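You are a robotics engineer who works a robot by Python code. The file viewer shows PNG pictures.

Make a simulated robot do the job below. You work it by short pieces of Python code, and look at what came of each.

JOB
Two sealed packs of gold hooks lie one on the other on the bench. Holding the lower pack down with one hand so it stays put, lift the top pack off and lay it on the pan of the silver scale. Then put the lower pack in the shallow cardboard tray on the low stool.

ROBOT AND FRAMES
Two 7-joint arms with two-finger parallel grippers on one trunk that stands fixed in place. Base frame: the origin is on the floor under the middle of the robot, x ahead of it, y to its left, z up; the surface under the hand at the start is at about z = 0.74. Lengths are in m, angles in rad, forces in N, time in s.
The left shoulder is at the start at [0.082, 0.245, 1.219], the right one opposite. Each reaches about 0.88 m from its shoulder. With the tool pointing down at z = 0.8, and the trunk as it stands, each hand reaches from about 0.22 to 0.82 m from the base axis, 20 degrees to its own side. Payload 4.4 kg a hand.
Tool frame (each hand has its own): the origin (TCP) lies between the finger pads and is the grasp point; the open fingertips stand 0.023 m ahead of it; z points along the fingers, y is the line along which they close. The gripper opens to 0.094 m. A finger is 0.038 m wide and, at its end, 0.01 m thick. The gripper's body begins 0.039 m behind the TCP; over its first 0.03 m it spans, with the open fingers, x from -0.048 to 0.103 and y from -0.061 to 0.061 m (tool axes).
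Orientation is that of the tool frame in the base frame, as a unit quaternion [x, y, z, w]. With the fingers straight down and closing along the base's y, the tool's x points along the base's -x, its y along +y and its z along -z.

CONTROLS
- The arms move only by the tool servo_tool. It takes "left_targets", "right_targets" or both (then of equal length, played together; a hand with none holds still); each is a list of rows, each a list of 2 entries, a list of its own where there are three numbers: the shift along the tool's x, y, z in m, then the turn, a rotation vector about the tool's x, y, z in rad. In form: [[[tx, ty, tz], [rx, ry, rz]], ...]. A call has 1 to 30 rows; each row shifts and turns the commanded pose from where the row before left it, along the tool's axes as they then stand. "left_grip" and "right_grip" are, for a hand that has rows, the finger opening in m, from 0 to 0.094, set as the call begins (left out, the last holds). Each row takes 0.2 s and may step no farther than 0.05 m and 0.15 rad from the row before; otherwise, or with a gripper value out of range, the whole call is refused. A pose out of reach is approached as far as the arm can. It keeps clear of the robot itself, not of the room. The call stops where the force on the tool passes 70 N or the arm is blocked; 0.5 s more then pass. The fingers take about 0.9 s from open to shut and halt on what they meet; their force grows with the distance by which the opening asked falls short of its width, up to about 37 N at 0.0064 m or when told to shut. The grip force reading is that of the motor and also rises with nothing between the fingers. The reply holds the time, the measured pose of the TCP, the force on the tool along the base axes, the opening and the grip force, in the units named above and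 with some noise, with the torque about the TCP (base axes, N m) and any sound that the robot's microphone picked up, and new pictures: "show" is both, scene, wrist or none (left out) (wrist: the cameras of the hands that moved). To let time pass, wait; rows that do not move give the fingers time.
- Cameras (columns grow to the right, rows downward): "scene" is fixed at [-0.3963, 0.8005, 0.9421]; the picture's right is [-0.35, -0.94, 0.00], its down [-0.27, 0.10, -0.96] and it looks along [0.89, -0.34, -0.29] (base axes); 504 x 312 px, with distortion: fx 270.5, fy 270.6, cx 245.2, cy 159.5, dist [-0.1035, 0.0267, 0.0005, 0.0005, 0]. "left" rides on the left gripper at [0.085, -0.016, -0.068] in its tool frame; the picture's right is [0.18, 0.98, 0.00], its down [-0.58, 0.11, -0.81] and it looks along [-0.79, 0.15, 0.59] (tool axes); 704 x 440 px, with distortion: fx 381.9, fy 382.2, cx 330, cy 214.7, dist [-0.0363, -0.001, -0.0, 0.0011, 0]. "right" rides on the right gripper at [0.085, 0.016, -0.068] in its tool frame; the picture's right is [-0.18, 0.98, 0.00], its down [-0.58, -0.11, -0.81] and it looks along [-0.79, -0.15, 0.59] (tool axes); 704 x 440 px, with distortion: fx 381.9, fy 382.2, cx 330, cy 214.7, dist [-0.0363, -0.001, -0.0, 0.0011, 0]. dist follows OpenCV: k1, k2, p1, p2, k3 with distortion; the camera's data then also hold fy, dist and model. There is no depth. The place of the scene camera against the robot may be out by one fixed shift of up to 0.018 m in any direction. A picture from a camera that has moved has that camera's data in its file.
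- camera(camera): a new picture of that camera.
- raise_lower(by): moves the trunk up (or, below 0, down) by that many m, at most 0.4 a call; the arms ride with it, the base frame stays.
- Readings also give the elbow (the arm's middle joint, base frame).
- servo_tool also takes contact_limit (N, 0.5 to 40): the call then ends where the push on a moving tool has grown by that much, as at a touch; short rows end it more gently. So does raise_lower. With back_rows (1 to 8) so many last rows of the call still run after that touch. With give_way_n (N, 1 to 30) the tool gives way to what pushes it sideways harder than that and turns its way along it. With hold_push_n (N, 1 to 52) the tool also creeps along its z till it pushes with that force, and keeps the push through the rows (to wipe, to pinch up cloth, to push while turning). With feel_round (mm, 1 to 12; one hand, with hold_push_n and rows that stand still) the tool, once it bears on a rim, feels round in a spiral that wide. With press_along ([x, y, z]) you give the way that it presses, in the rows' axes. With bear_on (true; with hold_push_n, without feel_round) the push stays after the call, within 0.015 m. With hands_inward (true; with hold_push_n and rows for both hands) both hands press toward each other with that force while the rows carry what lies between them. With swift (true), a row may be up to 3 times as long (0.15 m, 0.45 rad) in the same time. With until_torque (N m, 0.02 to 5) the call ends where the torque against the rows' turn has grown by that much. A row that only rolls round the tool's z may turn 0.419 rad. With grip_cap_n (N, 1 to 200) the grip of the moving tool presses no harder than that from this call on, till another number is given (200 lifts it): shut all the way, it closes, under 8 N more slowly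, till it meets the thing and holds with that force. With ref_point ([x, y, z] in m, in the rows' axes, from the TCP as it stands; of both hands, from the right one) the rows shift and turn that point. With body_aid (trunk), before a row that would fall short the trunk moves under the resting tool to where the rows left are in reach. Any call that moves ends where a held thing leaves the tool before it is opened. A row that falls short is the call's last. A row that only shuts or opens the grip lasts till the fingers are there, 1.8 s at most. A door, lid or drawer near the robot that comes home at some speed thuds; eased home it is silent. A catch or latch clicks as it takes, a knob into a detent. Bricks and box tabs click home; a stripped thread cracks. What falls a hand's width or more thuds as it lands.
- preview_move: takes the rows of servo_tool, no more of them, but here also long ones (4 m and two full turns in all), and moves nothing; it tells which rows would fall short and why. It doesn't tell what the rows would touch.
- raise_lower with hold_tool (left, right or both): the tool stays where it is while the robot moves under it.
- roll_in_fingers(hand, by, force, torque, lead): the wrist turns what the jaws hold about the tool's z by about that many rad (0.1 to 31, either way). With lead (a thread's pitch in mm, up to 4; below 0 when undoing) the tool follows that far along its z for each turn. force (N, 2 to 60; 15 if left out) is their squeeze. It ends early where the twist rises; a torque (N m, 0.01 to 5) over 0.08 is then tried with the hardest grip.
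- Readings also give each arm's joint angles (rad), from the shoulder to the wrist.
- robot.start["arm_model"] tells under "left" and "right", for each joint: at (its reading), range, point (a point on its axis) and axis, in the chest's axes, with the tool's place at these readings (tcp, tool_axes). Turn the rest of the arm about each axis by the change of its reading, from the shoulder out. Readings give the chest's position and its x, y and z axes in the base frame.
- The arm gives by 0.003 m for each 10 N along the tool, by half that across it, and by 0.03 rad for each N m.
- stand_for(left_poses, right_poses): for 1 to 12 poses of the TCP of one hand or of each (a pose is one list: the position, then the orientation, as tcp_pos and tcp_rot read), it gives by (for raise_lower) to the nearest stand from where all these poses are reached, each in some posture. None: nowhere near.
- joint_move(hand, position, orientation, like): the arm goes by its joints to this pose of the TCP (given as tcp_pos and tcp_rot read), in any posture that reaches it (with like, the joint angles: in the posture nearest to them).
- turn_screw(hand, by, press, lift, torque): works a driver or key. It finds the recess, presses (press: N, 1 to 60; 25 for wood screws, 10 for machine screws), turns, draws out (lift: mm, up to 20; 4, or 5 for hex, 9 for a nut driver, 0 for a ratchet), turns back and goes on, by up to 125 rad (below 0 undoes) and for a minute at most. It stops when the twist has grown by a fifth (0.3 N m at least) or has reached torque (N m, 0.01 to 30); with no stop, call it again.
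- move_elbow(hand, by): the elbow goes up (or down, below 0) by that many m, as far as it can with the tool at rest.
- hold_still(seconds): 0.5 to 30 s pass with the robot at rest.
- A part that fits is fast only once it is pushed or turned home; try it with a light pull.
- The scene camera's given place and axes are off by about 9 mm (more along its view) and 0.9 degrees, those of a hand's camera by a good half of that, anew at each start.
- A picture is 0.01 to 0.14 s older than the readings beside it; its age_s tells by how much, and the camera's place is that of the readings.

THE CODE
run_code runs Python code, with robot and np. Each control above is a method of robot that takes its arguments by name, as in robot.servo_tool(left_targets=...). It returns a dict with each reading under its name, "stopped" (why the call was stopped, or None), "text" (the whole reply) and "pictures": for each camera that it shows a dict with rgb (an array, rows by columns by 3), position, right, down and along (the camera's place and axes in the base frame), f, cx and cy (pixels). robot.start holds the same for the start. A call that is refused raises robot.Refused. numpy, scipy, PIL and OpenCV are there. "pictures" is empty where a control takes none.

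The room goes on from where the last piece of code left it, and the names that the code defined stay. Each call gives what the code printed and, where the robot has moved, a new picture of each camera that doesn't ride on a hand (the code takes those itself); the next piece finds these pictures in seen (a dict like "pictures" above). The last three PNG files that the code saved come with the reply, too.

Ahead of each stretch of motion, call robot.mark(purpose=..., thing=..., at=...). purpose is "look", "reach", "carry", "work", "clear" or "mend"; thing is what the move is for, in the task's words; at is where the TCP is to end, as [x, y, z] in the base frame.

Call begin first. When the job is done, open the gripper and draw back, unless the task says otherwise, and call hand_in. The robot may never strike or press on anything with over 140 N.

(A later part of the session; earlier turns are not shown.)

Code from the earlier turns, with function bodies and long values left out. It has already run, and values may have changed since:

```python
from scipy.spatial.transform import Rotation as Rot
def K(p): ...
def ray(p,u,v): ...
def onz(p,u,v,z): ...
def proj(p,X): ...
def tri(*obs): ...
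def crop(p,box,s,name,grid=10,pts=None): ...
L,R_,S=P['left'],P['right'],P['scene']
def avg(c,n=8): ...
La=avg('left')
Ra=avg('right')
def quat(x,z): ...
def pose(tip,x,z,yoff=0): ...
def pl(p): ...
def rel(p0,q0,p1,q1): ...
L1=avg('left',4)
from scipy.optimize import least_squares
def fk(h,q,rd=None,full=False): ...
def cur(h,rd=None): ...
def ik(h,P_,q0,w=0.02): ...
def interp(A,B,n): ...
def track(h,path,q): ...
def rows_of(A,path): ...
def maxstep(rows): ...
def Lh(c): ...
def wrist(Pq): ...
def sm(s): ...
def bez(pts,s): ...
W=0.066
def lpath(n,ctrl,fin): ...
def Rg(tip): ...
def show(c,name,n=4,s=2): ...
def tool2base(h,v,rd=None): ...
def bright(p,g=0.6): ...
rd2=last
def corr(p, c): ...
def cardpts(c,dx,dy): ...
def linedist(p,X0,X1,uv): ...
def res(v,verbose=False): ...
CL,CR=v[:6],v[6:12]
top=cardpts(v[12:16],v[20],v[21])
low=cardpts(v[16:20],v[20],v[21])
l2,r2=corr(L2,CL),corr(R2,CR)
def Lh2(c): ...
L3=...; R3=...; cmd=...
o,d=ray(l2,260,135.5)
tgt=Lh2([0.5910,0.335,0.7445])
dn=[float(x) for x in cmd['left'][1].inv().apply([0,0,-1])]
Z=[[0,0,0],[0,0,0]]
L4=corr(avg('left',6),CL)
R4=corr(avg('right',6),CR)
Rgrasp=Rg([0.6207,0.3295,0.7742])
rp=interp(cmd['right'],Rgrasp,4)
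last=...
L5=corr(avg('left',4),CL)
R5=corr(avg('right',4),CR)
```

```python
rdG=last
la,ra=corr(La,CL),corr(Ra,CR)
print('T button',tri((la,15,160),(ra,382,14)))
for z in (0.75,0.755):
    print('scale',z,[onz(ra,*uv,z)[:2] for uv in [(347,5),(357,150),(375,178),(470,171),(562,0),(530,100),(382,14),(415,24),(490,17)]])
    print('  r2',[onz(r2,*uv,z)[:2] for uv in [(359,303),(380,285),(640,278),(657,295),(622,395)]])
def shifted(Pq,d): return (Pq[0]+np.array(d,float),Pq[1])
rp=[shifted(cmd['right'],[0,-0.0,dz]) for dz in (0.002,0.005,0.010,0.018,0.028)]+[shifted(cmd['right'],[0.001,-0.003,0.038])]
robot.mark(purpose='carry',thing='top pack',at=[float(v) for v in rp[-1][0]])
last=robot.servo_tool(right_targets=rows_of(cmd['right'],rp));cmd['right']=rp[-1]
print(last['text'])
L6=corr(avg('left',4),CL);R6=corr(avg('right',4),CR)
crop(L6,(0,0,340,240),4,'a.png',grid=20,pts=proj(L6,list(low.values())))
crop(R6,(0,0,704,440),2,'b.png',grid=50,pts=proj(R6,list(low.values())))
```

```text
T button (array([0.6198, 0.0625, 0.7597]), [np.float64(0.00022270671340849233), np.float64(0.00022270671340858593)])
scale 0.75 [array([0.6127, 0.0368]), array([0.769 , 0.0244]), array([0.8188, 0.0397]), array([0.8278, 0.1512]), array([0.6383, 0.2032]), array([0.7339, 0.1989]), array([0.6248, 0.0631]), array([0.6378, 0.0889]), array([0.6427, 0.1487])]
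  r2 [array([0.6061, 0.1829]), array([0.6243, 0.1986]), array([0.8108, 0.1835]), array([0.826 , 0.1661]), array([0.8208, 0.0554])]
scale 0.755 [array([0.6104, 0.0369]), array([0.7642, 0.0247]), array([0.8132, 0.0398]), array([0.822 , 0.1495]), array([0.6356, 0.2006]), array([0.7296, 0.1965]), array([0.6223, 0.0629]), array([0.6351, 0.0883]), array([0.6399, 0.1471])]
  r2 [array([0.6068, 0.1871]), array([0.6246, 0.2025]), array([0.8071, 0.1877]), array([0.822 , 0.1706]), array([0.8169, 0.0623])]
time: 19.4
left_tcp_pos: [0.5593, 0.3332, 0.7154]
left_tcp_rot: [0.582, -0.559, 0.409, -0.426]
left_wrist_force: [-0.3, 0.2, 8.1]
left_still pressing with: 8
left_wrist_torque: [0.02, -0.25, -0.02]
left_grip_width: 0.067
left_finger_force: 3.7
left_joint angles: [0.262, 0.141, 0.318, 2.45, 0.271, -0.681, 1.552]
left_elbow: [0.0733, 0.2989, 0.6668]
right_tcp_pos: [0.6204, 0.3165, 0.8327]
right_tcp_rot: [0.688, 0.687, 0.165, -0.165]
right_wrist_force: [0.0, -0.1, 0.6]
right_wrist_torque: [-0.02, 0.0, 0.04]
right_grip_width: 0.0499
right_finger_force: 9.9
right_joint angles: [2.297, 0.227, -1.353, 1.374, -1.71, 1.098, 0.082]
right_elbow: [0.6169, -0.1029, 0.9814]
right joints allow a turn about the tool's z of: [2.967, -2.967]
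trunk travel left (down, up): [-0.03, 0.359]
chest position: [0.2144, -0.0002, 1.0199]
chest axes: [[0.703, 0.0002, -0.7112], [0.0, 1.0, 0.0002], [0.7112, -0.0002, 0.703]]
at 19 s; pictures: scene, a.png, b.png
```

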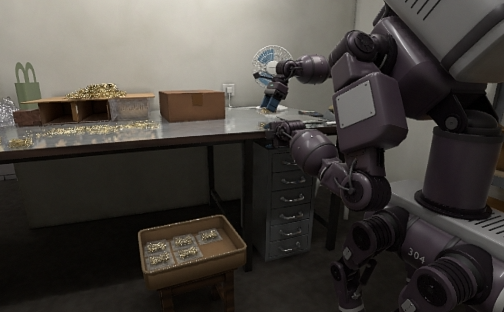

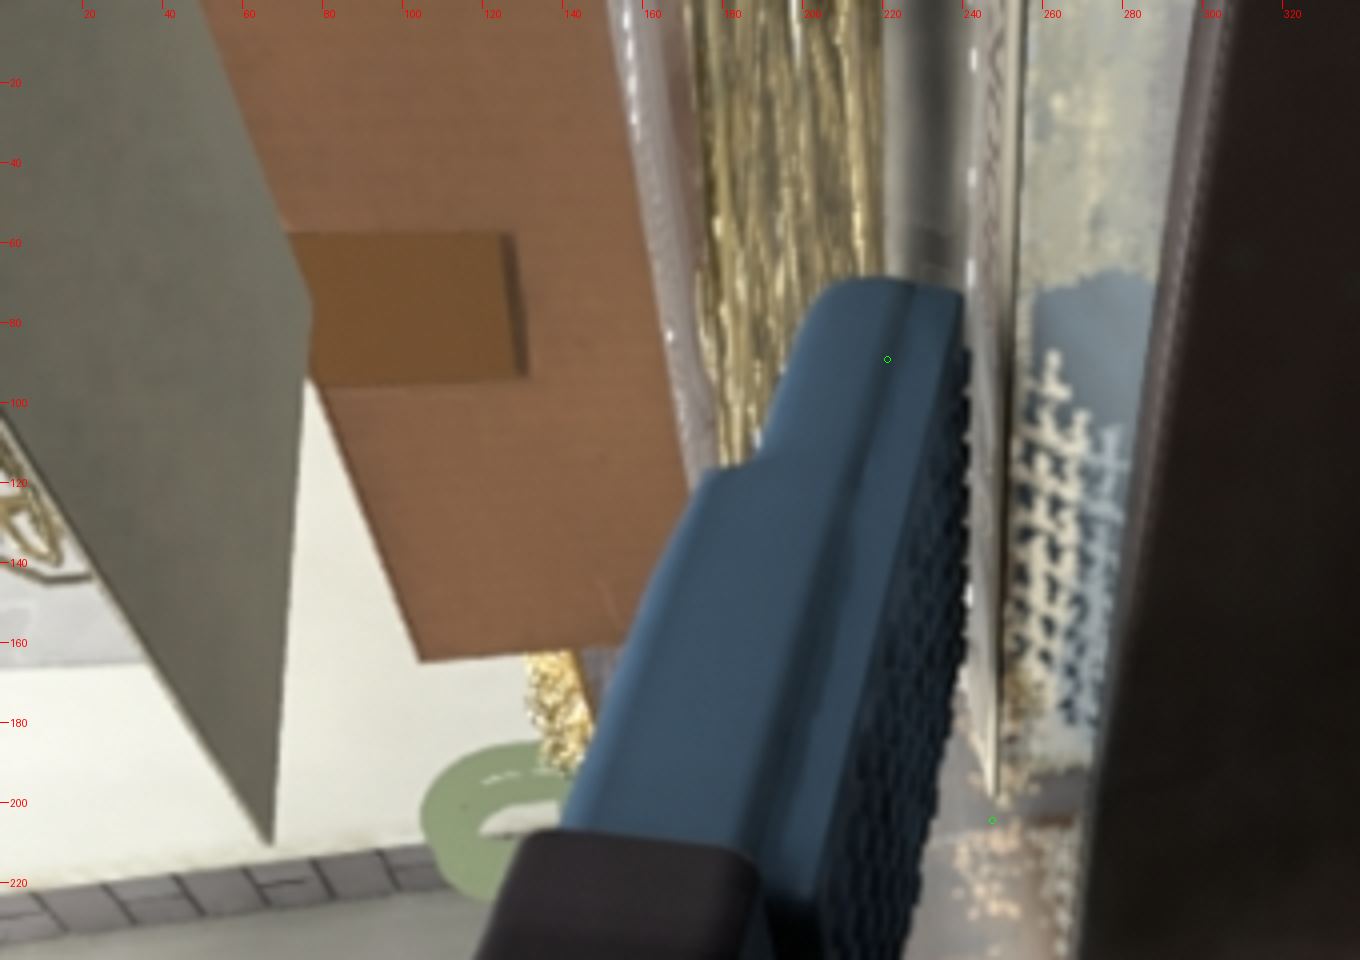

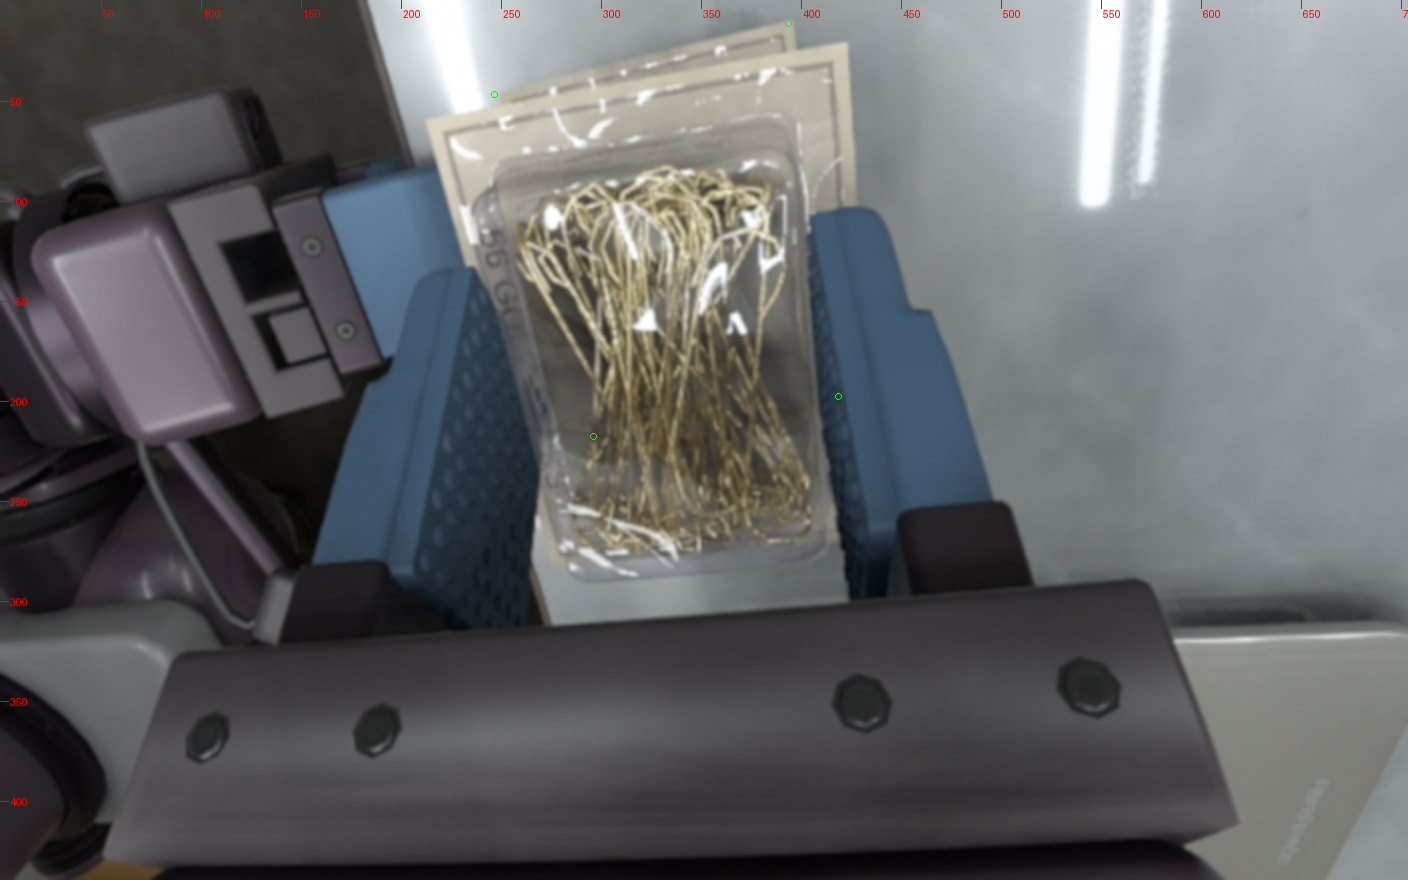

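```python
A=cur('right');A=(cmd['right'][0],cmd['right'][1])
Ry=Rot.from_euler('z',-0.07)
end=np.array([0.725,0.108,0.798])
n=11
rp=[]
for k in range(1,n+1):
    s=sm(k/n)
    rp.append((bez([A[0],A[0]+[0.02,-0.05,0.01],end+[-0.005,0.01,0.05],end],s),Rot.from_euler('z',-0.07*s)*A[1]))
rr=rows_of(A,rp);print(maxstep(rr))
t=robot.preview_move(right_targets=rr)['text'];print(t)
if t.startswith('every row'):
    robot.mark(purpose='carry',thing='top pack to the pan of the silver scale',at=[0.725,0.108,0.789])
    last=robot.servo_tool(right_targets=rr);cmd['right']=rp[-1]
    print(last['text'])
    R7=corr(avg('right',4),CR)
    crop(R7,(0,0,704,440),2,'b.png',grid=50)
```

```text
(np.float64(0.04071356543251286), np.float64(0.009519158527422826))
every row is in reach
time: 21.9
left_tcp_pos: [0.5593, 0.3333, 0.7154]
left_tcp_rot: [0.582, -0.559, 0.409, -0.426]
left_wrist_force: [0.3, 0.0, 8.2]
left_still pressing with: 8
left_wrist_torque: [0.02, -0.24, -0.02]
left_grip_width: 0.067
left_finger_force: 4.3
left_joint angles: [0.265, 0.141, 0.321, 2.456, 0.271, -0.682, 1.553]
left_elbow: [0.073, 0.3036, 0.6659]
right_tcp_pos: [0.7244, 0.1091, 0.7967]
right_tcp_rot: [0.711, 0.663, 0.171, -0.16]
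right_wrist_force: [0.4, 0.0, -0.5]
right_wrist_torque: [0.0, -0.01, -0.02]
right_grip_width: 0.0499
right_finger_force: 9.8
right_joint angles: [2.131, 0.728, -1.323, 1.656, -1.667, 1.061, -0.112]
right_elbow: [0.6326, -0.2989, 0.9592]
right joints allow a turn about the tool's z of: [3.142, -2.793]
trunk travel left (down, up): [-0.03, 0.359]
chest position: [0.2152, 0.0001, 1.0205]
chest axes: [[0.7002, 0.0001, -0.7139], [0.0001, 1.0, 0.0002], [0.7139, -0.0002, 0.7002]]
at 22 s; pictures: scene, b.png
```

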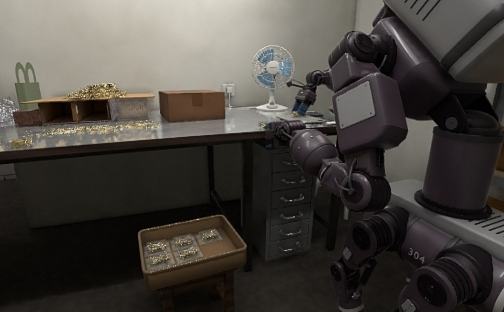

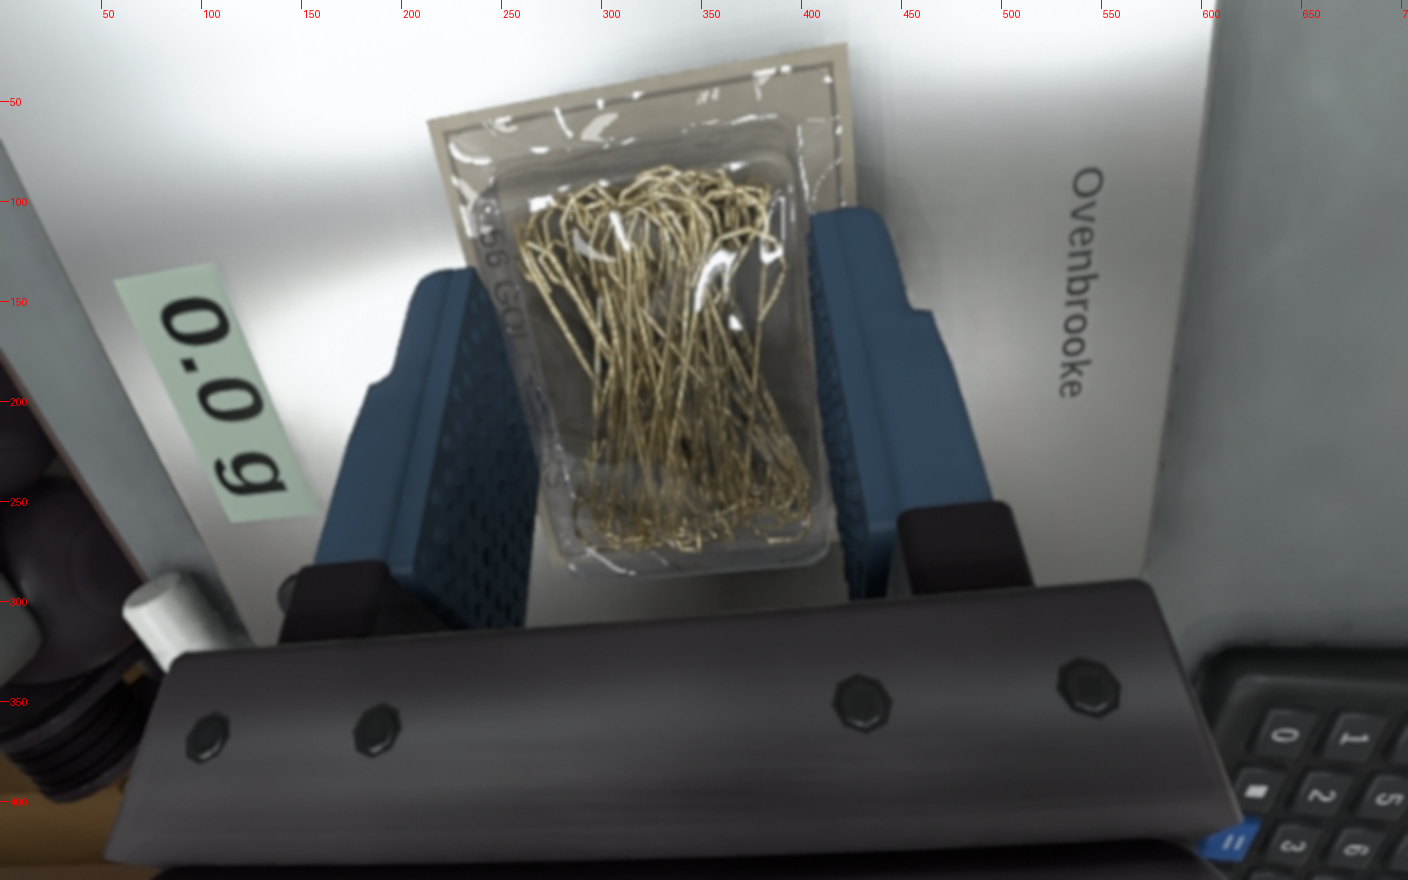

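```python
rp=[shifted(cmd['right'],[0,0,-0.002*k]) for k in range(1,9)]
last=robot.servo_tool(right_targets=rows_of(cmd['right'],rp),contact_limit=2)
print(last['text'])
R8=corr(avg('right',4),CR)
crop(R8,(0,0,704,440),2,'b.png',grid=50)
```

```text
time: 23.5
left_tcp_pos: [0.5592, 0.3333, 0.7153]
left_tcp_rot: [0.582, -0.559, 0.409, -0.426]
left_wrist_force: [0.0, -0.4, 8.6]
left_still pressing with: 8
left_wrist_torque: [-0.01, -0.3, -0.03]
left_grip_width: 0.0671
left_finger_force: 4.3
left_joint angles: [0.265, 0.141, 0.321, 2.456, 0.271, -0.684, 1.553]
left_elbow: [0.073, 0.3036, 0.6659]
right_tcp_pos: [0.7242, 0.1084, 0.7926]
right_tcp_rot: [0.711, 0.663, 0.17, -0.159]
right_wrist_force: [-0.3, -0.5, -0.6]
right_wrist_torque: [-0.01, 0.02, 0.01]
right_grip_width: 0.0499
right_finger_force: 10.7
right_joint angles: [2.122, 0.726, -1.326, 1.655, -1.674, 1.056, -0.113]
right_elbow: [0.6302, -0.3, 0.9573]
right joints allow a turn about the tool's z of: [3.142, -2.793]
trunk travel left (down, up): [-0.029, 0.359]
chest position: [0.2152, -0.0, 1.0205]
chest axes: [[0.7002, 0.0002, -0.714], [0.0, 1.0, 0.0003], [0.714, -0.0002, 0.7002]]
stopped in row 6 (right hand): the force on the tool changed by as much as was asked; the commanded pose now lies on the row's line, as far along as the tool got
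at 24 s; pictures: scene, b.png
```

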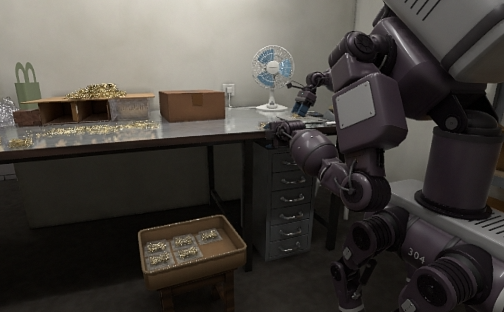

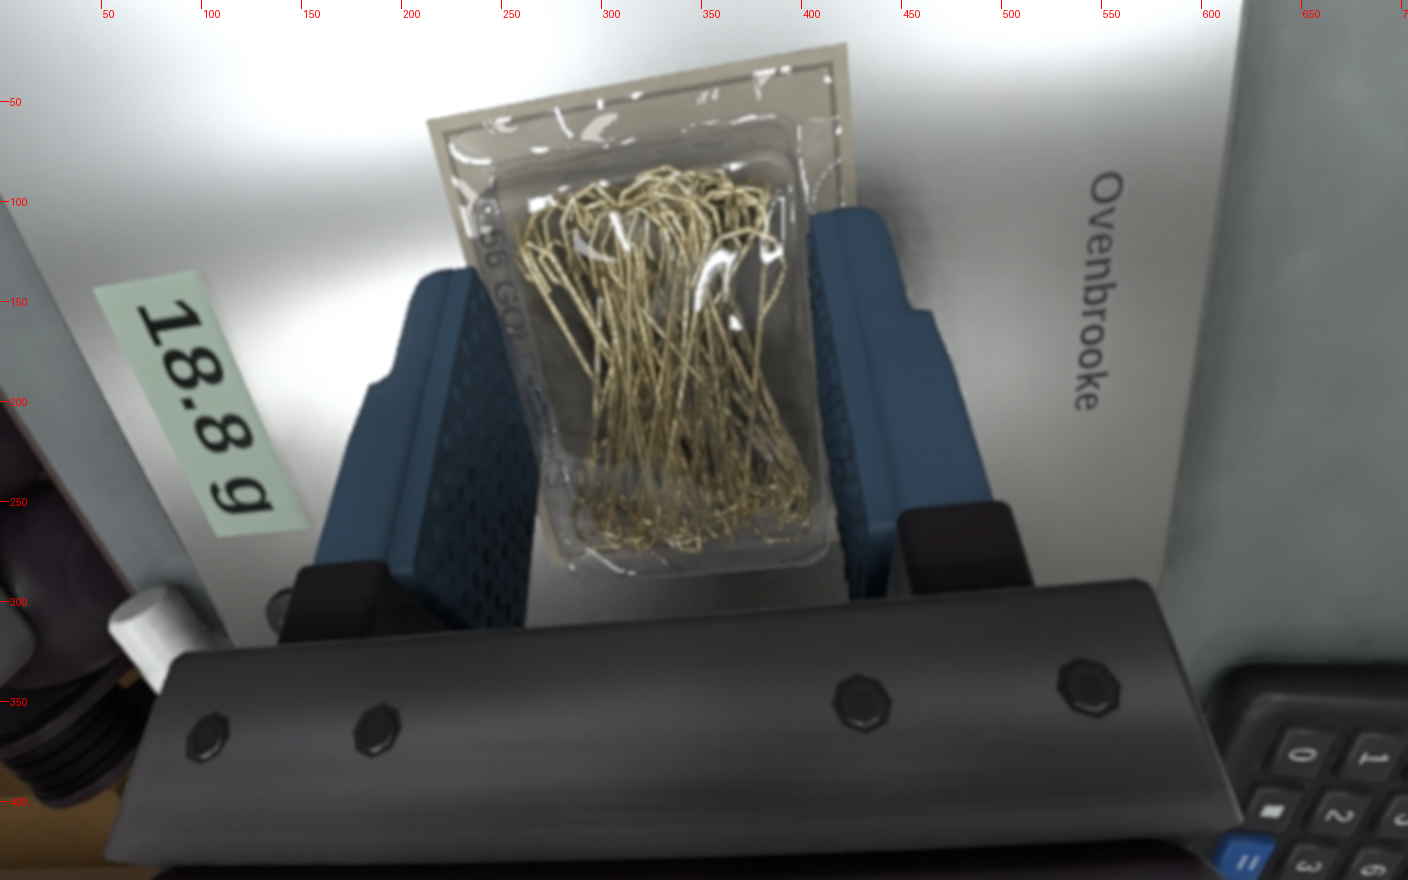

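```python
robot.mark(purpose='clear',thing='top pack on the scale',at=[0.724,0.108,0.793])
last=robot.servo_tool(right_targets=[Z],right_grip=0.074)
print(last['right_grip_width'],last['right_tcp_pos'],last['left_wrist_force'])
R9=corr(avg('right',2),CR)
crop(R9,(0,0,704,440),1,'b.png',grid=50)
l1=corr(L1,CL)
crop(l1,(370,140,690,340),4,'a.png')
# rim: fit a rectangle to the rim's crest lines
def rimres(v):
    cx,cy,z,a,dx,dy=v[:6];c=cardpts([cx,cy,z,a],dx,dy);s_=corr(S,v[6:12]);o=[]
    for p,k0,k1,uvs in [(la,'FR','FL',[(410,40.5),(540,57.5)]),(la,'FR','NR',[(394,2),(389.5,25)]),(la,'FL','NL',[(592,2),(566,44)]),
        (l1,'NR','NL',[(440,174),(640,187.5)]),(l1,'NR','FR',[(411,200),(400,270)]),(l1,'NL','FL',[(659,215),(637,285)]),
        (s_,'FR','FL',[(212,216),(148,229)]),(s_,'NR','NL',[(228,252),(152,271.5)]),(s_,'FR','NR',[(227,221),(242,240)]),(s_,'FL','NL',[(138.5,238),(142.5,264)])]:
        for uv in uvs:o.append(linedist(p,c[k0],c[k1],uv))
    for k,uv in dict(NL=(256.5,122),).items(): pass
    return np.r_[o,v[6:9]/0.007,v[9:12]/0.012]
s=least_squares(rimres,np.r_[0.44,0.69,0.40,0.05,0.24,0.33,np.zeros(6)],x_scale=0.01);print(s.x,np.round(s.fun,1))
rim=cardpts(s.x[:4],*s.x[4:6]);print(rim);Sc=corr(S,s.x[6:12])
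for z in (0.32,0.33,0.34):
    print(z,'la pack1 far corners',onz(la,399.5,17,z)[:2],onz(la,446.5,22.5,z)[:2],'pack3',onz(la,498,29,z)[:2],onz(la,542,36,z)[:2])
    print('   S',[onz(Sc,*uv,z)[:2] for uv in [(199.5,244.5),(222.5,239),(202.5,255.5),(195,235)]])
print(tri((la,446.5,22.5),(Sc,195,235)),tri((la,449,22.7),(Sc,193,235.5)))
```

```text
0.0736 [0.7239, 0.1082, 0.7921] [0.8, 0.8, 7.7]
[ 0.4501  0.6955  0.3852  0.0708  0.2566  0.3396  0.0001  0.0023 -0.002
 -0.0024 -0.0018 -0.0019] [ 0.   0.1 -0.6  0.3  0.2  0.4 -0.2  0.1 -0.2  0.   1.2 -0.8 -0.3 -0.1
  0.1  0.3  0.1 -0.1  0.  -0.1  0.   0.3 -0.3 -0.2 -0.2 -0.2]
{'NL': array([0.3101, 0.8558, 0.3852]), 'FL': array([0.5661, 0.874 , 0.3852]), 'FR': array([0.5902, 0.5352, 0.3852]), 'NR': array([0.3342, 0.5171, 0.3852])}
0.32 la pack1 far corners [0.5777 0.5645] [0.5698 0.6588] pack3 [0.5613 0.7655] [0.556  0.8614]
   S [array([0.4979, 0.6523]), array([0.5038, 0.5578]), array([0.4267, 0.656 ]), array([0.5698, 0.6562])]
0.33 la pack1 far corners [0.5733 0.5619] [0.5655 0.6549] pack3 [0.5571 0.7602] [0.5518 0.8548]
   S [array([0.4835, 0.6547]), array([0.4893, 0.5617]), array([0.4133, 0.6583]), array([0.5542, 0.6585])]
0.34 la pack1 far corners [0.5689 0.5592] [0.5612 0.651 ] pack3 [0.5528 0.7548] [0.5477 0.8481]
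   S [array([0.469 , 0.6571]), array([0.4747, 0.5656]), array([0.4   , 0.6607]), array([0.5385, 0.6608])]
(array([0.5685, 0.6572, 0.3216]), [np.float64(0.0010480983077881052), np.float64(0.0010480983077880738)]) (array([0.5696, 0.6643, 0.3193]), [np.float64(0.00020371274841729994), np.float64(0.00020371274841723223)])
at 24 s; pictures: scene, b.png, a.png
```

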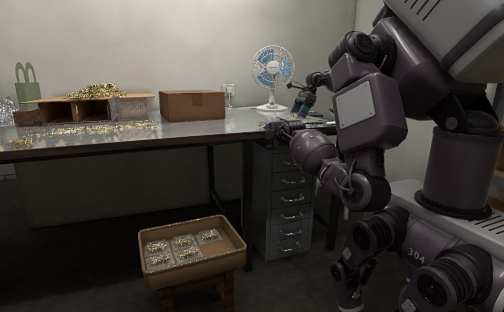

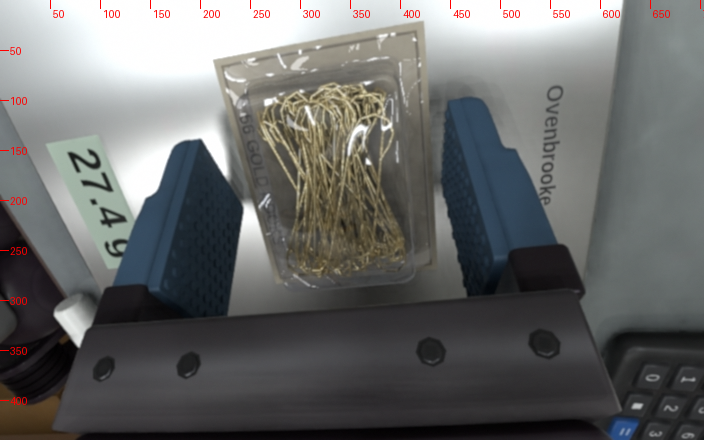

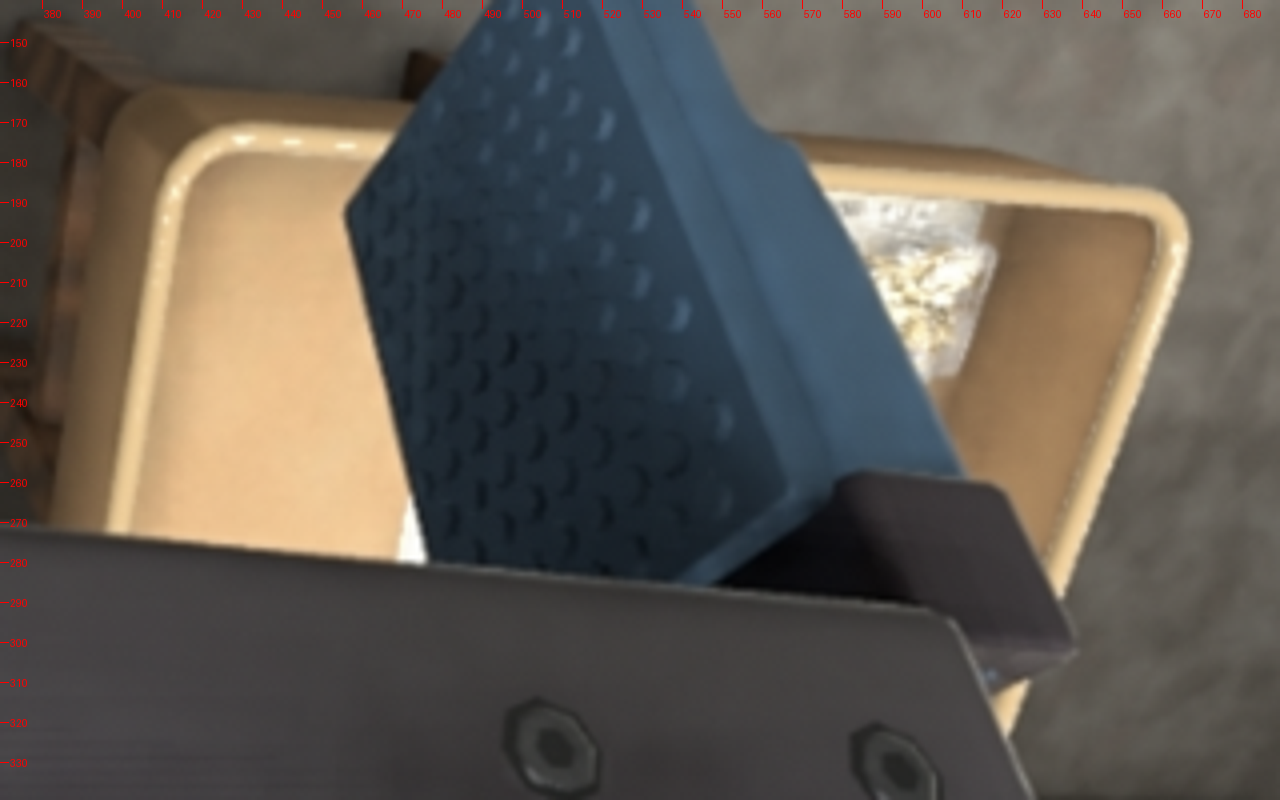

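```python
phL=np.radians(15);ywP=0.051
def Lg(tip,yw):
    Rz=Rot.from_euler('z',yw)
    return pose(tip,Rz.apply([0,-1,0]),Rz.apply([0,-np.sin(phL),-np.cos(phL)]))
def handpts(w):
    pts=[]
    for sg in (-1,1):
        for z in np.arange(0.023,-0.04,-0.004):
            t=0.0105 if z>0.004 else 0.02
            for y in np.linspace(0,t,4):
                for x in np.linspace(-0.019,0.019,5): pts.append([x,sg*(w/2+y),z])
    body=[[x,y,z] for x in np.linspace(-0.048,0.103,9) for y in np.linspace(-0.061,0.061,13) for z in (-0.039,-0.055,-0.069)]
    return np.array(pts),np.array(body)
def boxd(X,lo,hi):
    d=np.maximum(np.array(lo)-X,X-np.array(hi));return (np.linalg.norm(np.maximum(d,0),axis=1)+np.minimum(d.max(1),0)).min()
def clear(Pq,w):
    f,b=handpts(w);f=Pq[0]+Pq[1].apply(f);b=Pq[0]+Pq[1].apply(b)
    Rz=Rot.from_euler('z',-ywP);fp=Rz.apply(f-[0.6203,0.3205,0])
    return np.array([boxd(f,[0.555,-1,0.71],[1.5,2,0.7405]),boxd(b,[0.555,-1,0.71],[1.5,2,0.7405]),boxd(fp,[-0.0255,-0.038,0.74],[0.0255,0.038,0.763])])
A=cur('left');tip0=tool2base('left',[0,-W/2,0.023])
Lgrasp=Lg([0.6203,0.3160,0.747],ywP);Lhov=Lg([0.6203,0.3200,0.787],ywP)
tip1=Lhov[0]+Lhov[1].apply([0,-W/2,0.023]);print(tip0,tip1)
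from scipy.interpolate import PchipInterpolator
def swing(keys,n):
    ks=np.array([k[0] for k in keys]);f=PchipInterpolator(ks,np.array([list(k[1])+[k[2]] for k in keys]))
    rv=(A[1].inv()*Lhov[1]).as_rotvec();out=[]
    for k in range(1,n+1):
        v=f(k/n);q=A[1]*Rot.from_rotvec(rv*v[3]);out.append((v[:3]-q.apply([0,-W/2,0.023]),q))
    return out
keys=[(0,tip0,0),(1/16,tip0+[-0.0005,0,0.007],0),(3/16,[0.575,0.348,0.756],0.08),(6/16,[0.566,0.372,0.772],0.36),(9/16,[0.578,0.366,0.797],0.66),(12/16,[0.617,0.340,0.803],0.9),(1,tip1,1)]
lp=swing(keys,16);lr=rows_of(A,lp);print(maxstep(lr))
q=np.array(last['left_joint angles'])
for Pq in lp:
    q,e=ik('left',Pq,q);print(q,round(e,3),clear(Pq,W),fk('left',q,full=True)[2][3])
print(robot.preview_move(left_targets=lr)['text'])
Lpl=Lg([0.44,0.5915,0.327],0.07)
ex=[Lgrasp,shifted(Lgrasp,[0,0,0.04]),Lg([0.46,0.45,0.79],0.06),Lg([0.44,0.59,0.55],0.07),Lpl]
print(robot.preview_move(left_targets=lr+rows_of(lp[-1],ex))['text'])
```

```text
[0.5912 0.3346 0.7399] [0.6533 0.3217 0.787 ]
(np.float64(0.02007797022923101), np.float64(0.13289269508696008))
[ 0.269   0.1444  0.3256  2.4676  0.2714 -0.6999  1.5564] 0.0 [ 0.0064  0.0263 -0.    ] [0.0744 0.3023 0.6675]
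[ 0.2544  0.1663  0.3461  2.4975  0.299  -0.7538  1.5738] 0.0 [0.011  0.0353 0.0064] [0.0704 0.3115 0.6712]
[ 0.145   0.5106  0.2539  2.5133  0.1148 -0.7471  2.0519] 0.025 [0.0151 0.0479 0.0142] [0.065  0.4324 0.7246]
[-0.0312  1.2204  0.1241  2.5133 -0.251  -0.8122  3.002 ] 0.057 [0.0168 0.058  0.0186] [0.1562 0.5981 0.9016]
[-0.1721  1.3476  0.2993  2.5133 -0.0084 -0.756   3.002 ] 0.079 [0.0243 0.0656 0.0228] [0.1719 0.6127 0.9566]
[-0.3752  1.4828  0.5341  2.5133  0.2414 -0.7149  3.002 ] 0.075 [0.0297 0.0728 0.027 ] [0.1971 0.6191 1.0157]
[-0.677   1.5934  0.8665  2.5133  0.4652 -0.689   3.002 ] 0.047 [0.0379 0.0804 0.0309] [0.2257 0.6158 1.0695]
[-0.8469  1.6197  1.1166  2.5133  0.7479 -0.7125  2.8793] 0.002 [0.0409 0.0891 0.0356] [0.2362 0.6118 1.0921]
[-0.8612  1.6374  1.2271  2.4705  1.0668 -0.7586  2.6855] 0.0 [0.045  0.0955 0.0382] [0.2442 0.6106 1.0959]
[-0.8467  1.6887  1.2908  2.4063  1.3187 -0.8319  2.5523] 0.0 [0.0461 0.0984 0.0372] [0.2642 0.609  1.0954]
[-0.8247  1.7636  1.331   2.3266  1.5139 -0.9115  2.469 ] 0.0 [0.0472 0.1011 0.0362] [0.2925 0.6051 1.0937]
[-0.8113  1.8277  1.3512  2.2581  1.6326 -0.9657  2.4236] 0.0 [0.0498 0.1035 0.0355] [0.3163 0.5999 1.0925]
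[-0.8062  1.8746  1.3591  2.2062  1.7011 -0.9959  2.3962] 0.0 [0.0509 0.1041 0.0342] [0.3333 0.5952 1.0915]
[-0.8061  1.9185  1.3617  2.1573  1.7544 -1.0163  2.3728] 0.0 [0.0505 0.1031 0.0309] [0.349  0.5901 1.0904]
[-0.8102  1.9568  1.3599  2.1156  1.7886 -1.0241  2.3554] 0.0 [0.0475 0.0999 0.0258] [0.3624 0.5852 1.089 ]
[-0.818   1.9869  1.3539  2.0853  1.799  -1.0161  2.347 ] 0.0 [0.0416 0.094  0.0205] [0.3727 0.5812 1.0874]
left hand would fall short: row 3, 4, 5, 6, 7, 8, 9, 10, 11, 12, 13, 14 (row 3: joint 4 at its end (1 is at the shoulder); short by 0.01 m and 0.052 rad; another posture of the arm reaches the last pose; with body_aid the robot looks for a place from which the rows are in reach)
left hand would fall short: row 3, 4, 5, 6, 7, 8, 9, 10, 11, 12, 13, 14, 15, 16, 17, 18 (row 3: joint 4 at its end (1 is at the shoulder); short by 0.01 m and 0.052 rad; another posture of the arm reaches the last pose; with body_aid the robot looks for a place from which the rows are in reach)
at 24 s; pictures: scene
```

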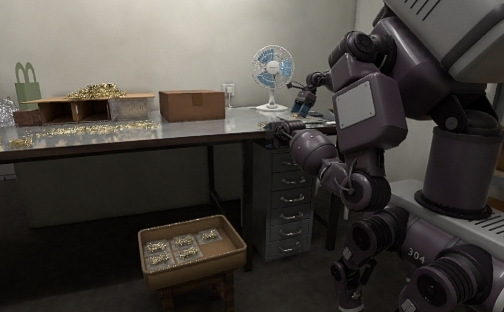

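```python
def test(keys,n,verbose=True):
    lp=swing(keys,n);lr=rows_of(A,lp)
    q=np.array(last['left_joint angles']);cs=[];qs=[]
    for Pq in lp:
        q,e=ik('left',Pq,q);cs.append(clear(Pq,W));qs.append(q)
        if verbose: print(q,round(e,3),cs[-1],fk('left',q,full=True)[2][3])
    print(maxstep(lr),np.min(cs[1:],0),np.max(qs,0))
    print(robot.preview_move(left_targets=lr+rows_of(lp[-1],ex))['text'])
    return lp,lr
n=18
keys=[(0,tip0,0),(1/n,tip0+[-0.0005,0,0.007],0),(3/n,[0.581,0.362,0.752],0.03),(6/n,[0.579,0.405,0.765],0.27),(9/n,[0.586,0.412,0.787],0.55),(13/n,[0.618,0.368,0.802],0.86),(1,tip1,1)]
lp,lr=test(keys,n)
```

```text
[ 0.269   0.1444  0.3256  2.4676  0.2714 -0.6999  1.5564] 0.0 [ 0.0064  0.0263 -0.    ] [0.0744 0.3023 0.6675]
[ 0.2519  0.173   0.352   2.4762  0.3077 -0.7111  1.5681] 0.0 [0.0091 0.0318 0.0042] [0.0699 0.3143 0.672 ]
[ 0.2301  0.2242  0.3975  2.4799  0.3704 -0.7348  1.5881] 0.0 [0.0114 0.0382 0.0082] [0.0655 0.3351 0.6794]
[ 0.2268  0.2948  0.4527  2.4892  0.4437 -0.8271  1.6267] 0.0 [0.0137 0.0435 0.009 ] [0.0695 0.3621 0.686 ]
[ 0.2305  0.3956  0.5213  2.4993  0.5467 -0.9789  1.6876] 0.0 [0.0106 0.0506 0.022 ] [0.0799 0.3988 0.6967]
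[ 0.2431  0.4948  0.5769  2.5049  0.6488 -1.1341  1.7535] 0.0 [0.0155 0.056  0.0319] [0.0951 0.4327 0.7086]
[ 0.2685  0.5915  0.6179  2.506   0.7481 -1.2843  1.8255] 0.0 [0.0203 0.0627 0.0366] [0.1157 0.4629 0.7208]
[ 0.3053  0.6949  0.6531  2.4909  0.8654 -1.4302  1.9006] 0.0 [0.0232 0.0706 0.0414] [0.1419 0.4923 0.7355]
[ 0.3472  0.7866  0.6711  2.4613  0.9791 -1.5514  1.9672] 0.0 [0.0258 0.0782 0.0454] [0.1684 0.5153 0.7504]
[ 0.4037  0.8705  0.657   2.426   1.0794 -1.6566  2.0412] 0.0 [0.0297 0.0844 0.045 ] [0.1981 0.533  0.764 ]
[ 0.483   0.9503  0.6072  2.3862  1.174  -1.7492  2.1303] 0.0 [0.035  0.0905 0.0421] [0.2333 0.546  0.7772]
[ 0.5715  1.0122  0.5367  2.3443  1.256  -1.8174  2.2134] 0.0 [0.0411 0.096  0.0418] [0.267  0.5528 0.7882]
[ 0.648   1.0487  0.4683  2.3072  1.312  -1.8583  2.2728] 0.0 [0.0453 0.0996 0.0402] [0.2929 0.5544 0.7952]
[ 0.7097  1.0685  0.409   2.2747  1.3488 -1.8835  2.3124] 0.0 [0.0474 0.101  0.0372] [0.3121 0.5534 0.7992]
[ 0.7688  1.0798  0.3502  2.2421  1.3788 -1.9045  2.3453] 0.0 [0.0489 0.102  0.0332] [0.3295 0.5508 0.8018]
[ 0.8218  1.0827  0.2946  2.2118  1.3978 -1.9198  2.3708] 0.0 [0.049  0.1014 0.0293] [0.3444 0.5469 0.8025]
[ 0.8655  1.0784  0.2443  2.1868  1.4023 -1.9271  2.3884] 0.0 [0.0467 0.0991 0.025 ] [0.3564 0.5421 0.8015]
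[ 0.8971  1.0687  0.2003  2.1696  1.3889 -1.9236  2.3977] 0.0 [0.0416 0.094  0.0205] [0.365  0.5371 0.7989]
(np.float64(0.01892145748570387), np.float64(0.12438876489559034)) [0.0091 0.0318 0.0042] [ 0.8971  1.0827  0.6711  2.506   1.4023 -0.6999  2.3977]
every row is in reach
at 24 s; pictures: scene
```

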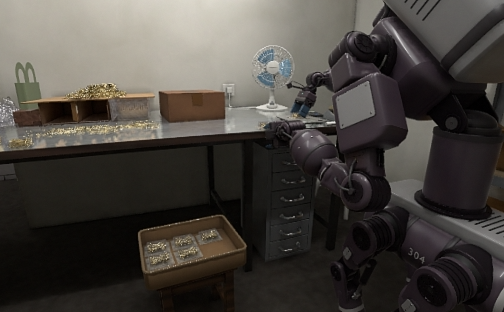

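```python
n=19
keys=[(0,tip0,0),(1/n,tip0+[-0.0005,0,0.005],0),(2/n,tip0+[-0.003,0.0,0.009],0),(4/n,[0.581,0.362,0.753],0.03),(7/n,[0.578,0.407,0.765],0.27),(10/n,[0.586,0.413,0.787],0.55),(14/n,[0.618,0.368,0.802],0.86),(1,tip1,1)]
lp,lr=test(keys,n,False)
B=cur('right');endR=np.array([0.67,0.07,0.945])
rp=[(bez([B[0],B[0]+[0,0,0.09],endR+[0.02,0.015,-0.02],endR],sm(min(1,k/11))),B[1]) for k in range(1,n+1)]
rr=rows_of(B,rp)
t=robot.preview_move(left_targets=lr,right_targets=rr)['text'];print(t)
if t.startswith('every row'):
    robot.mark(purpose='reach',thing='lower pack (the right hand draws back from the scale)',at=[float(v) for v in Lhov[0]])
    last=robot.servo_tool(left_targets=lr,right_targets=rr)
    print(last['text']);print(Lhov[0],Lhov[1].as_quat())
    L7=corr(avg('left',6),CL);R10=corr(avg('right',2),CR)
    crop(L7,(0,0,704,440),2,'a.png',grid=50,pts=proj(L7,list(low.values())))
    crop(R10,(0,0,704,440),2,'b.png',grid=50)
```

```text
(np.float64(0.01974809109246566), np.float64(0.12438876489559059)) [0.0084 0.0291 0.0025] [ 0.895   1.0907  0.6725  2.5043  1.4067 -0.6931  2.3994]
every row is in reach
every row is in reach
time: 28.6
left_tcp_pos: [0.621, 0.3255, 0.8065]
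left_tcp_rot: [0.721, -0.681, 0.09, 0.094]
left_wrist_force: [-0.1, -0.3, 0.0]
left_wrist_torque: [-0.01, 0.01, 0.0]
left_grip_width: 0.0659
left_finger_force: 0.0
left_joint angles: [0.86, 1.267, 0.093, 2.159, 1.494, -1.71, 2.431]
left_elbow: [0.3594, 0.5708, 0.8617]
right_tcp_pos: [0.6718, 0.0715, 0.945]
right_tcp_rot: [0.711, 0.663, 0.17, -0.159]
right_wrist_force: [0.2, -0.5, -0.4]
right_wrist_torque: [-0.02, -0.01, 0.0]
right_grip_width: 0.0736
right_finger_force: 0.0
right_joint angles: [2.293, 0.892, -1.187, 1.909, -1.497, 1.237, 0.04]
right_elbow: [0.623, -0.3429, 1.0406]
left joints allow a turn about the tool's z of: [5.411, -0.524]
right joints allow a turn about the tool's z of: [2.967, -2.967]
trunk travel left (down, up): [-0.029, 0.359]
chest position: [0.2148, -0.0001, 1.0206]
chest axes: [[0.7018, 0.0, -0.7124], [0.0, 1.0, -0.0001], [0.7124, 0.0, 0.7018]]
[0.62   0.3259 0.8092] [ 0.7187 -0.683   0.0946  0.0899]
at 29 s; pictures: scene, a.png, b.png
```

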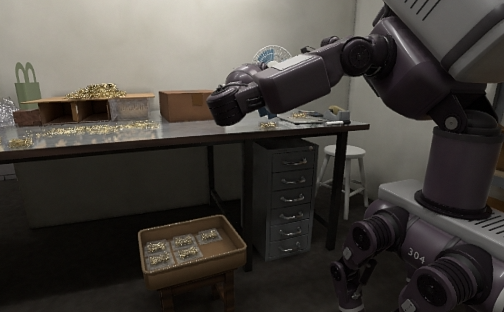

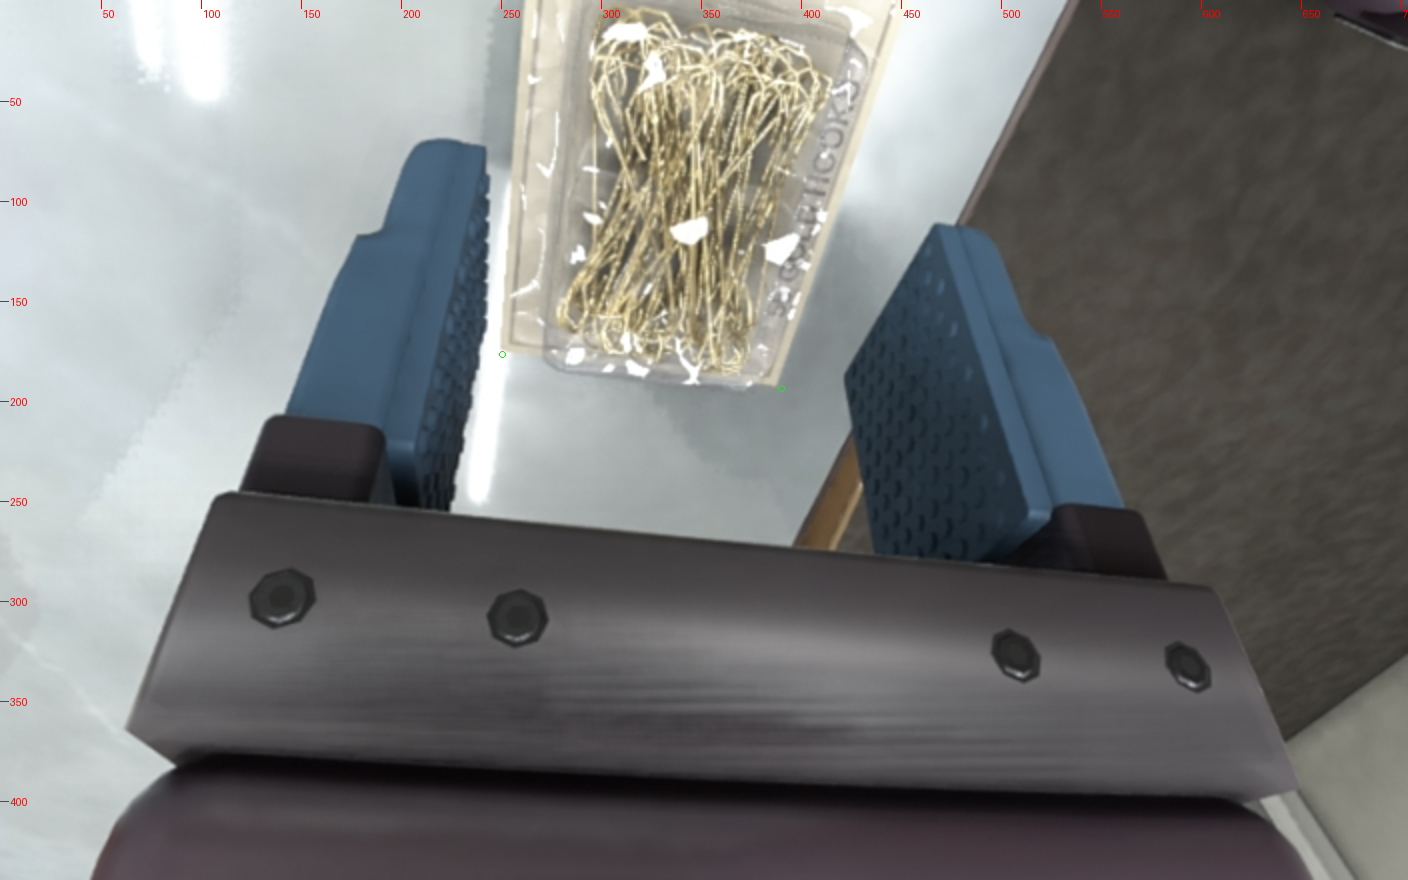

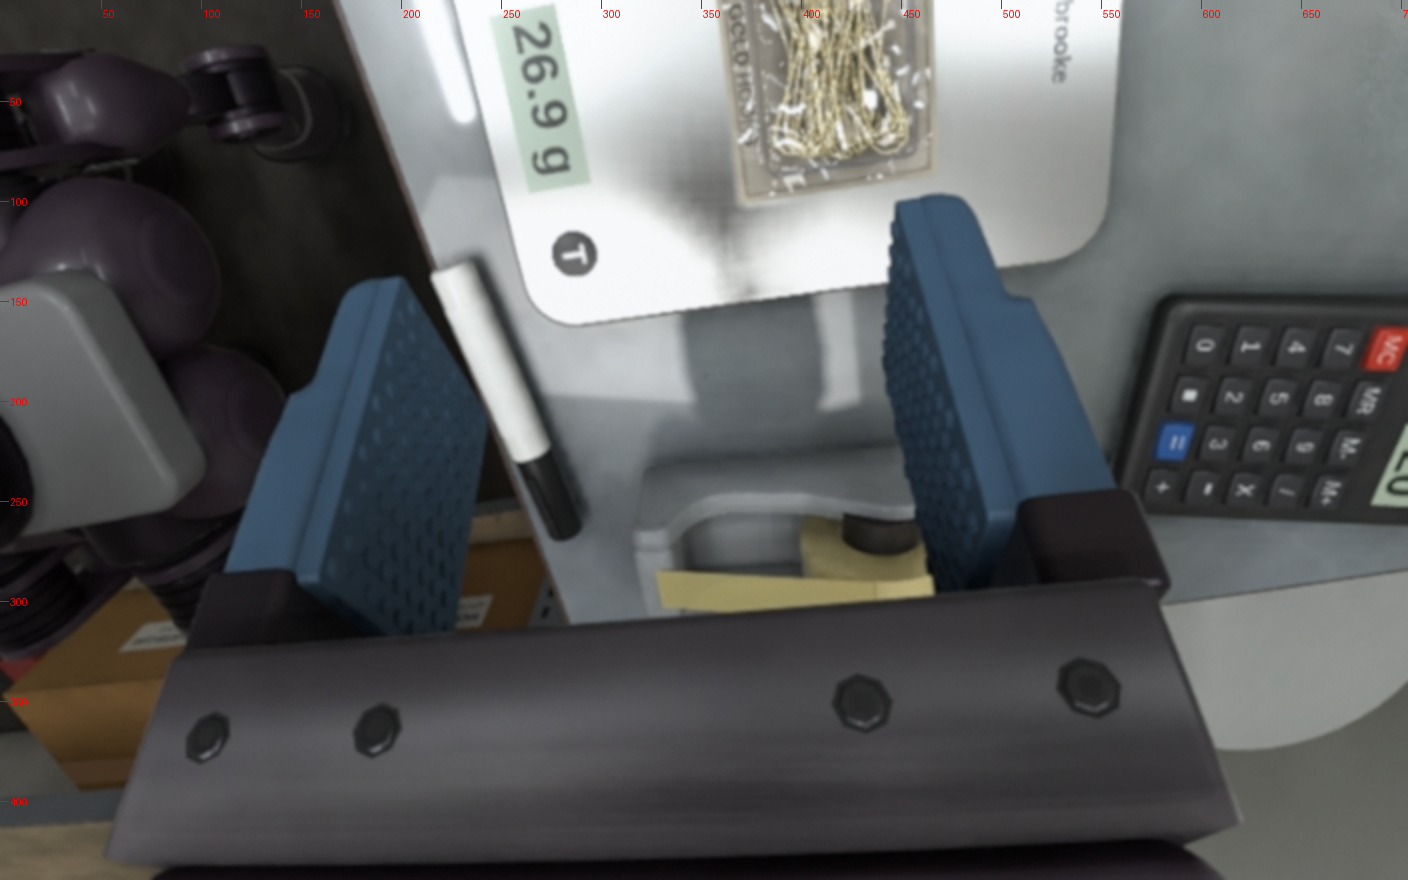

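```python
FL=onz(L7,250,173,0.7405);NL=onz(L7,388.5,192,0.7405);e1=onz(L7,449,10,0.7405);e2=onz(L7,259,10,0.7405)
d=((NL-e1)/np.linalg.norm(NL-e1)+(FL-e2)/np.linalg.norm(FL-e2))/2
yw=float(np.arctan2(-d[0],d[1]));c=(FL+NL)/2-d*0.0464
print(FL,NL,np.linalg.norm(FL-NL),yw,c)
assert np.linalg.norm(c[:2]-[0.620,0.3205])<0.005 and abs(yw-0.05)<0.04
Lgrasp=Lg([c[0],c[1]-0.0045,0.7475],yw)
A=cur('left');lp=interp(A,Lgrasp,4)
robot.mark(purpose='reach',thing='lower pack',at=[float(v) for v in Lgrasp[0]])
last=robot.servo_tool(left_targets=rows_of(A,lp),contact_limit=4)
print(last['stopped'],last['left_wrist_force'],'tip',tool2base('left',[0,0,0.023]))
if last['stopped'] is None:
    last=robot.servo_tool(left_targets=[Z],left_grip=0.0,grip_cap_n=12)
print(last['text'])
L8=corr(avg('left',4),CL)
crop(L8,(0,0,704,440),2,'a.png',grid=50)
```

```text
[0.6527 0.3669 0.7405] [0.5835 0.3645 0.7405] 0.06920093480194695 0.06200077760256295 [0.621  0.3194 0.7405]
None [-0.3, 1.7, 3.4] tip [0.6223 0.315  0.7462]
time: 32.3
left_tcp_pos: [0.6218, 0.3208, 0.7684]
left_tcp_rot: [0.722, -0.679, 0.096, 0.089]
left_wrist_force: [0.5, 0.3, 3.2]
left_mean force: [0.1, 0.27, 2.97]
left_wrist_torque: [0.0, 0.02, 0.0]
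left_grip_width: 0.0496
left_finger_force: 10.2
left_joint angles: [0.82, 1.227, 0.042, 2.155, 1.403, -1.649, 2.41]
left_elbow: [0.3484, 0.5696, 0.8414]
right_tcp_pos: [0.6718, 0.0714, 0.9449]
right_tcp_rot: [0.711, 0.663, 0.17, -0.159]
right_wrist_force: [-0.4, -0.1, 0.0]
right_mean force: [0.01, -0.14, 0.21]
right_wrist_torque: [-0.01, -0.03, 0.02]
right_grip_width: 0.0736
right_finger_force: 0.1
right_joint angles: [2.293, 0.892, -1.187, 1.909, -1.497, 1.236, 0.038]
right_elbow: [0.623, -0.3429, 1.0406]
left joints allow a turn about the tool's z of: [5.411, -0.698]
trunk travel left (down, up): [-0.029, 0.359]
chest position: [0.2147, -0.0003, 1.0207]
chest axes: [[0.7019, 0.0001, -0.7123], [0.0, 1.0, 0.0001], [0.7123, -0.0001, 0.7019]]
at 32 s; pictures: scene, a.png
```

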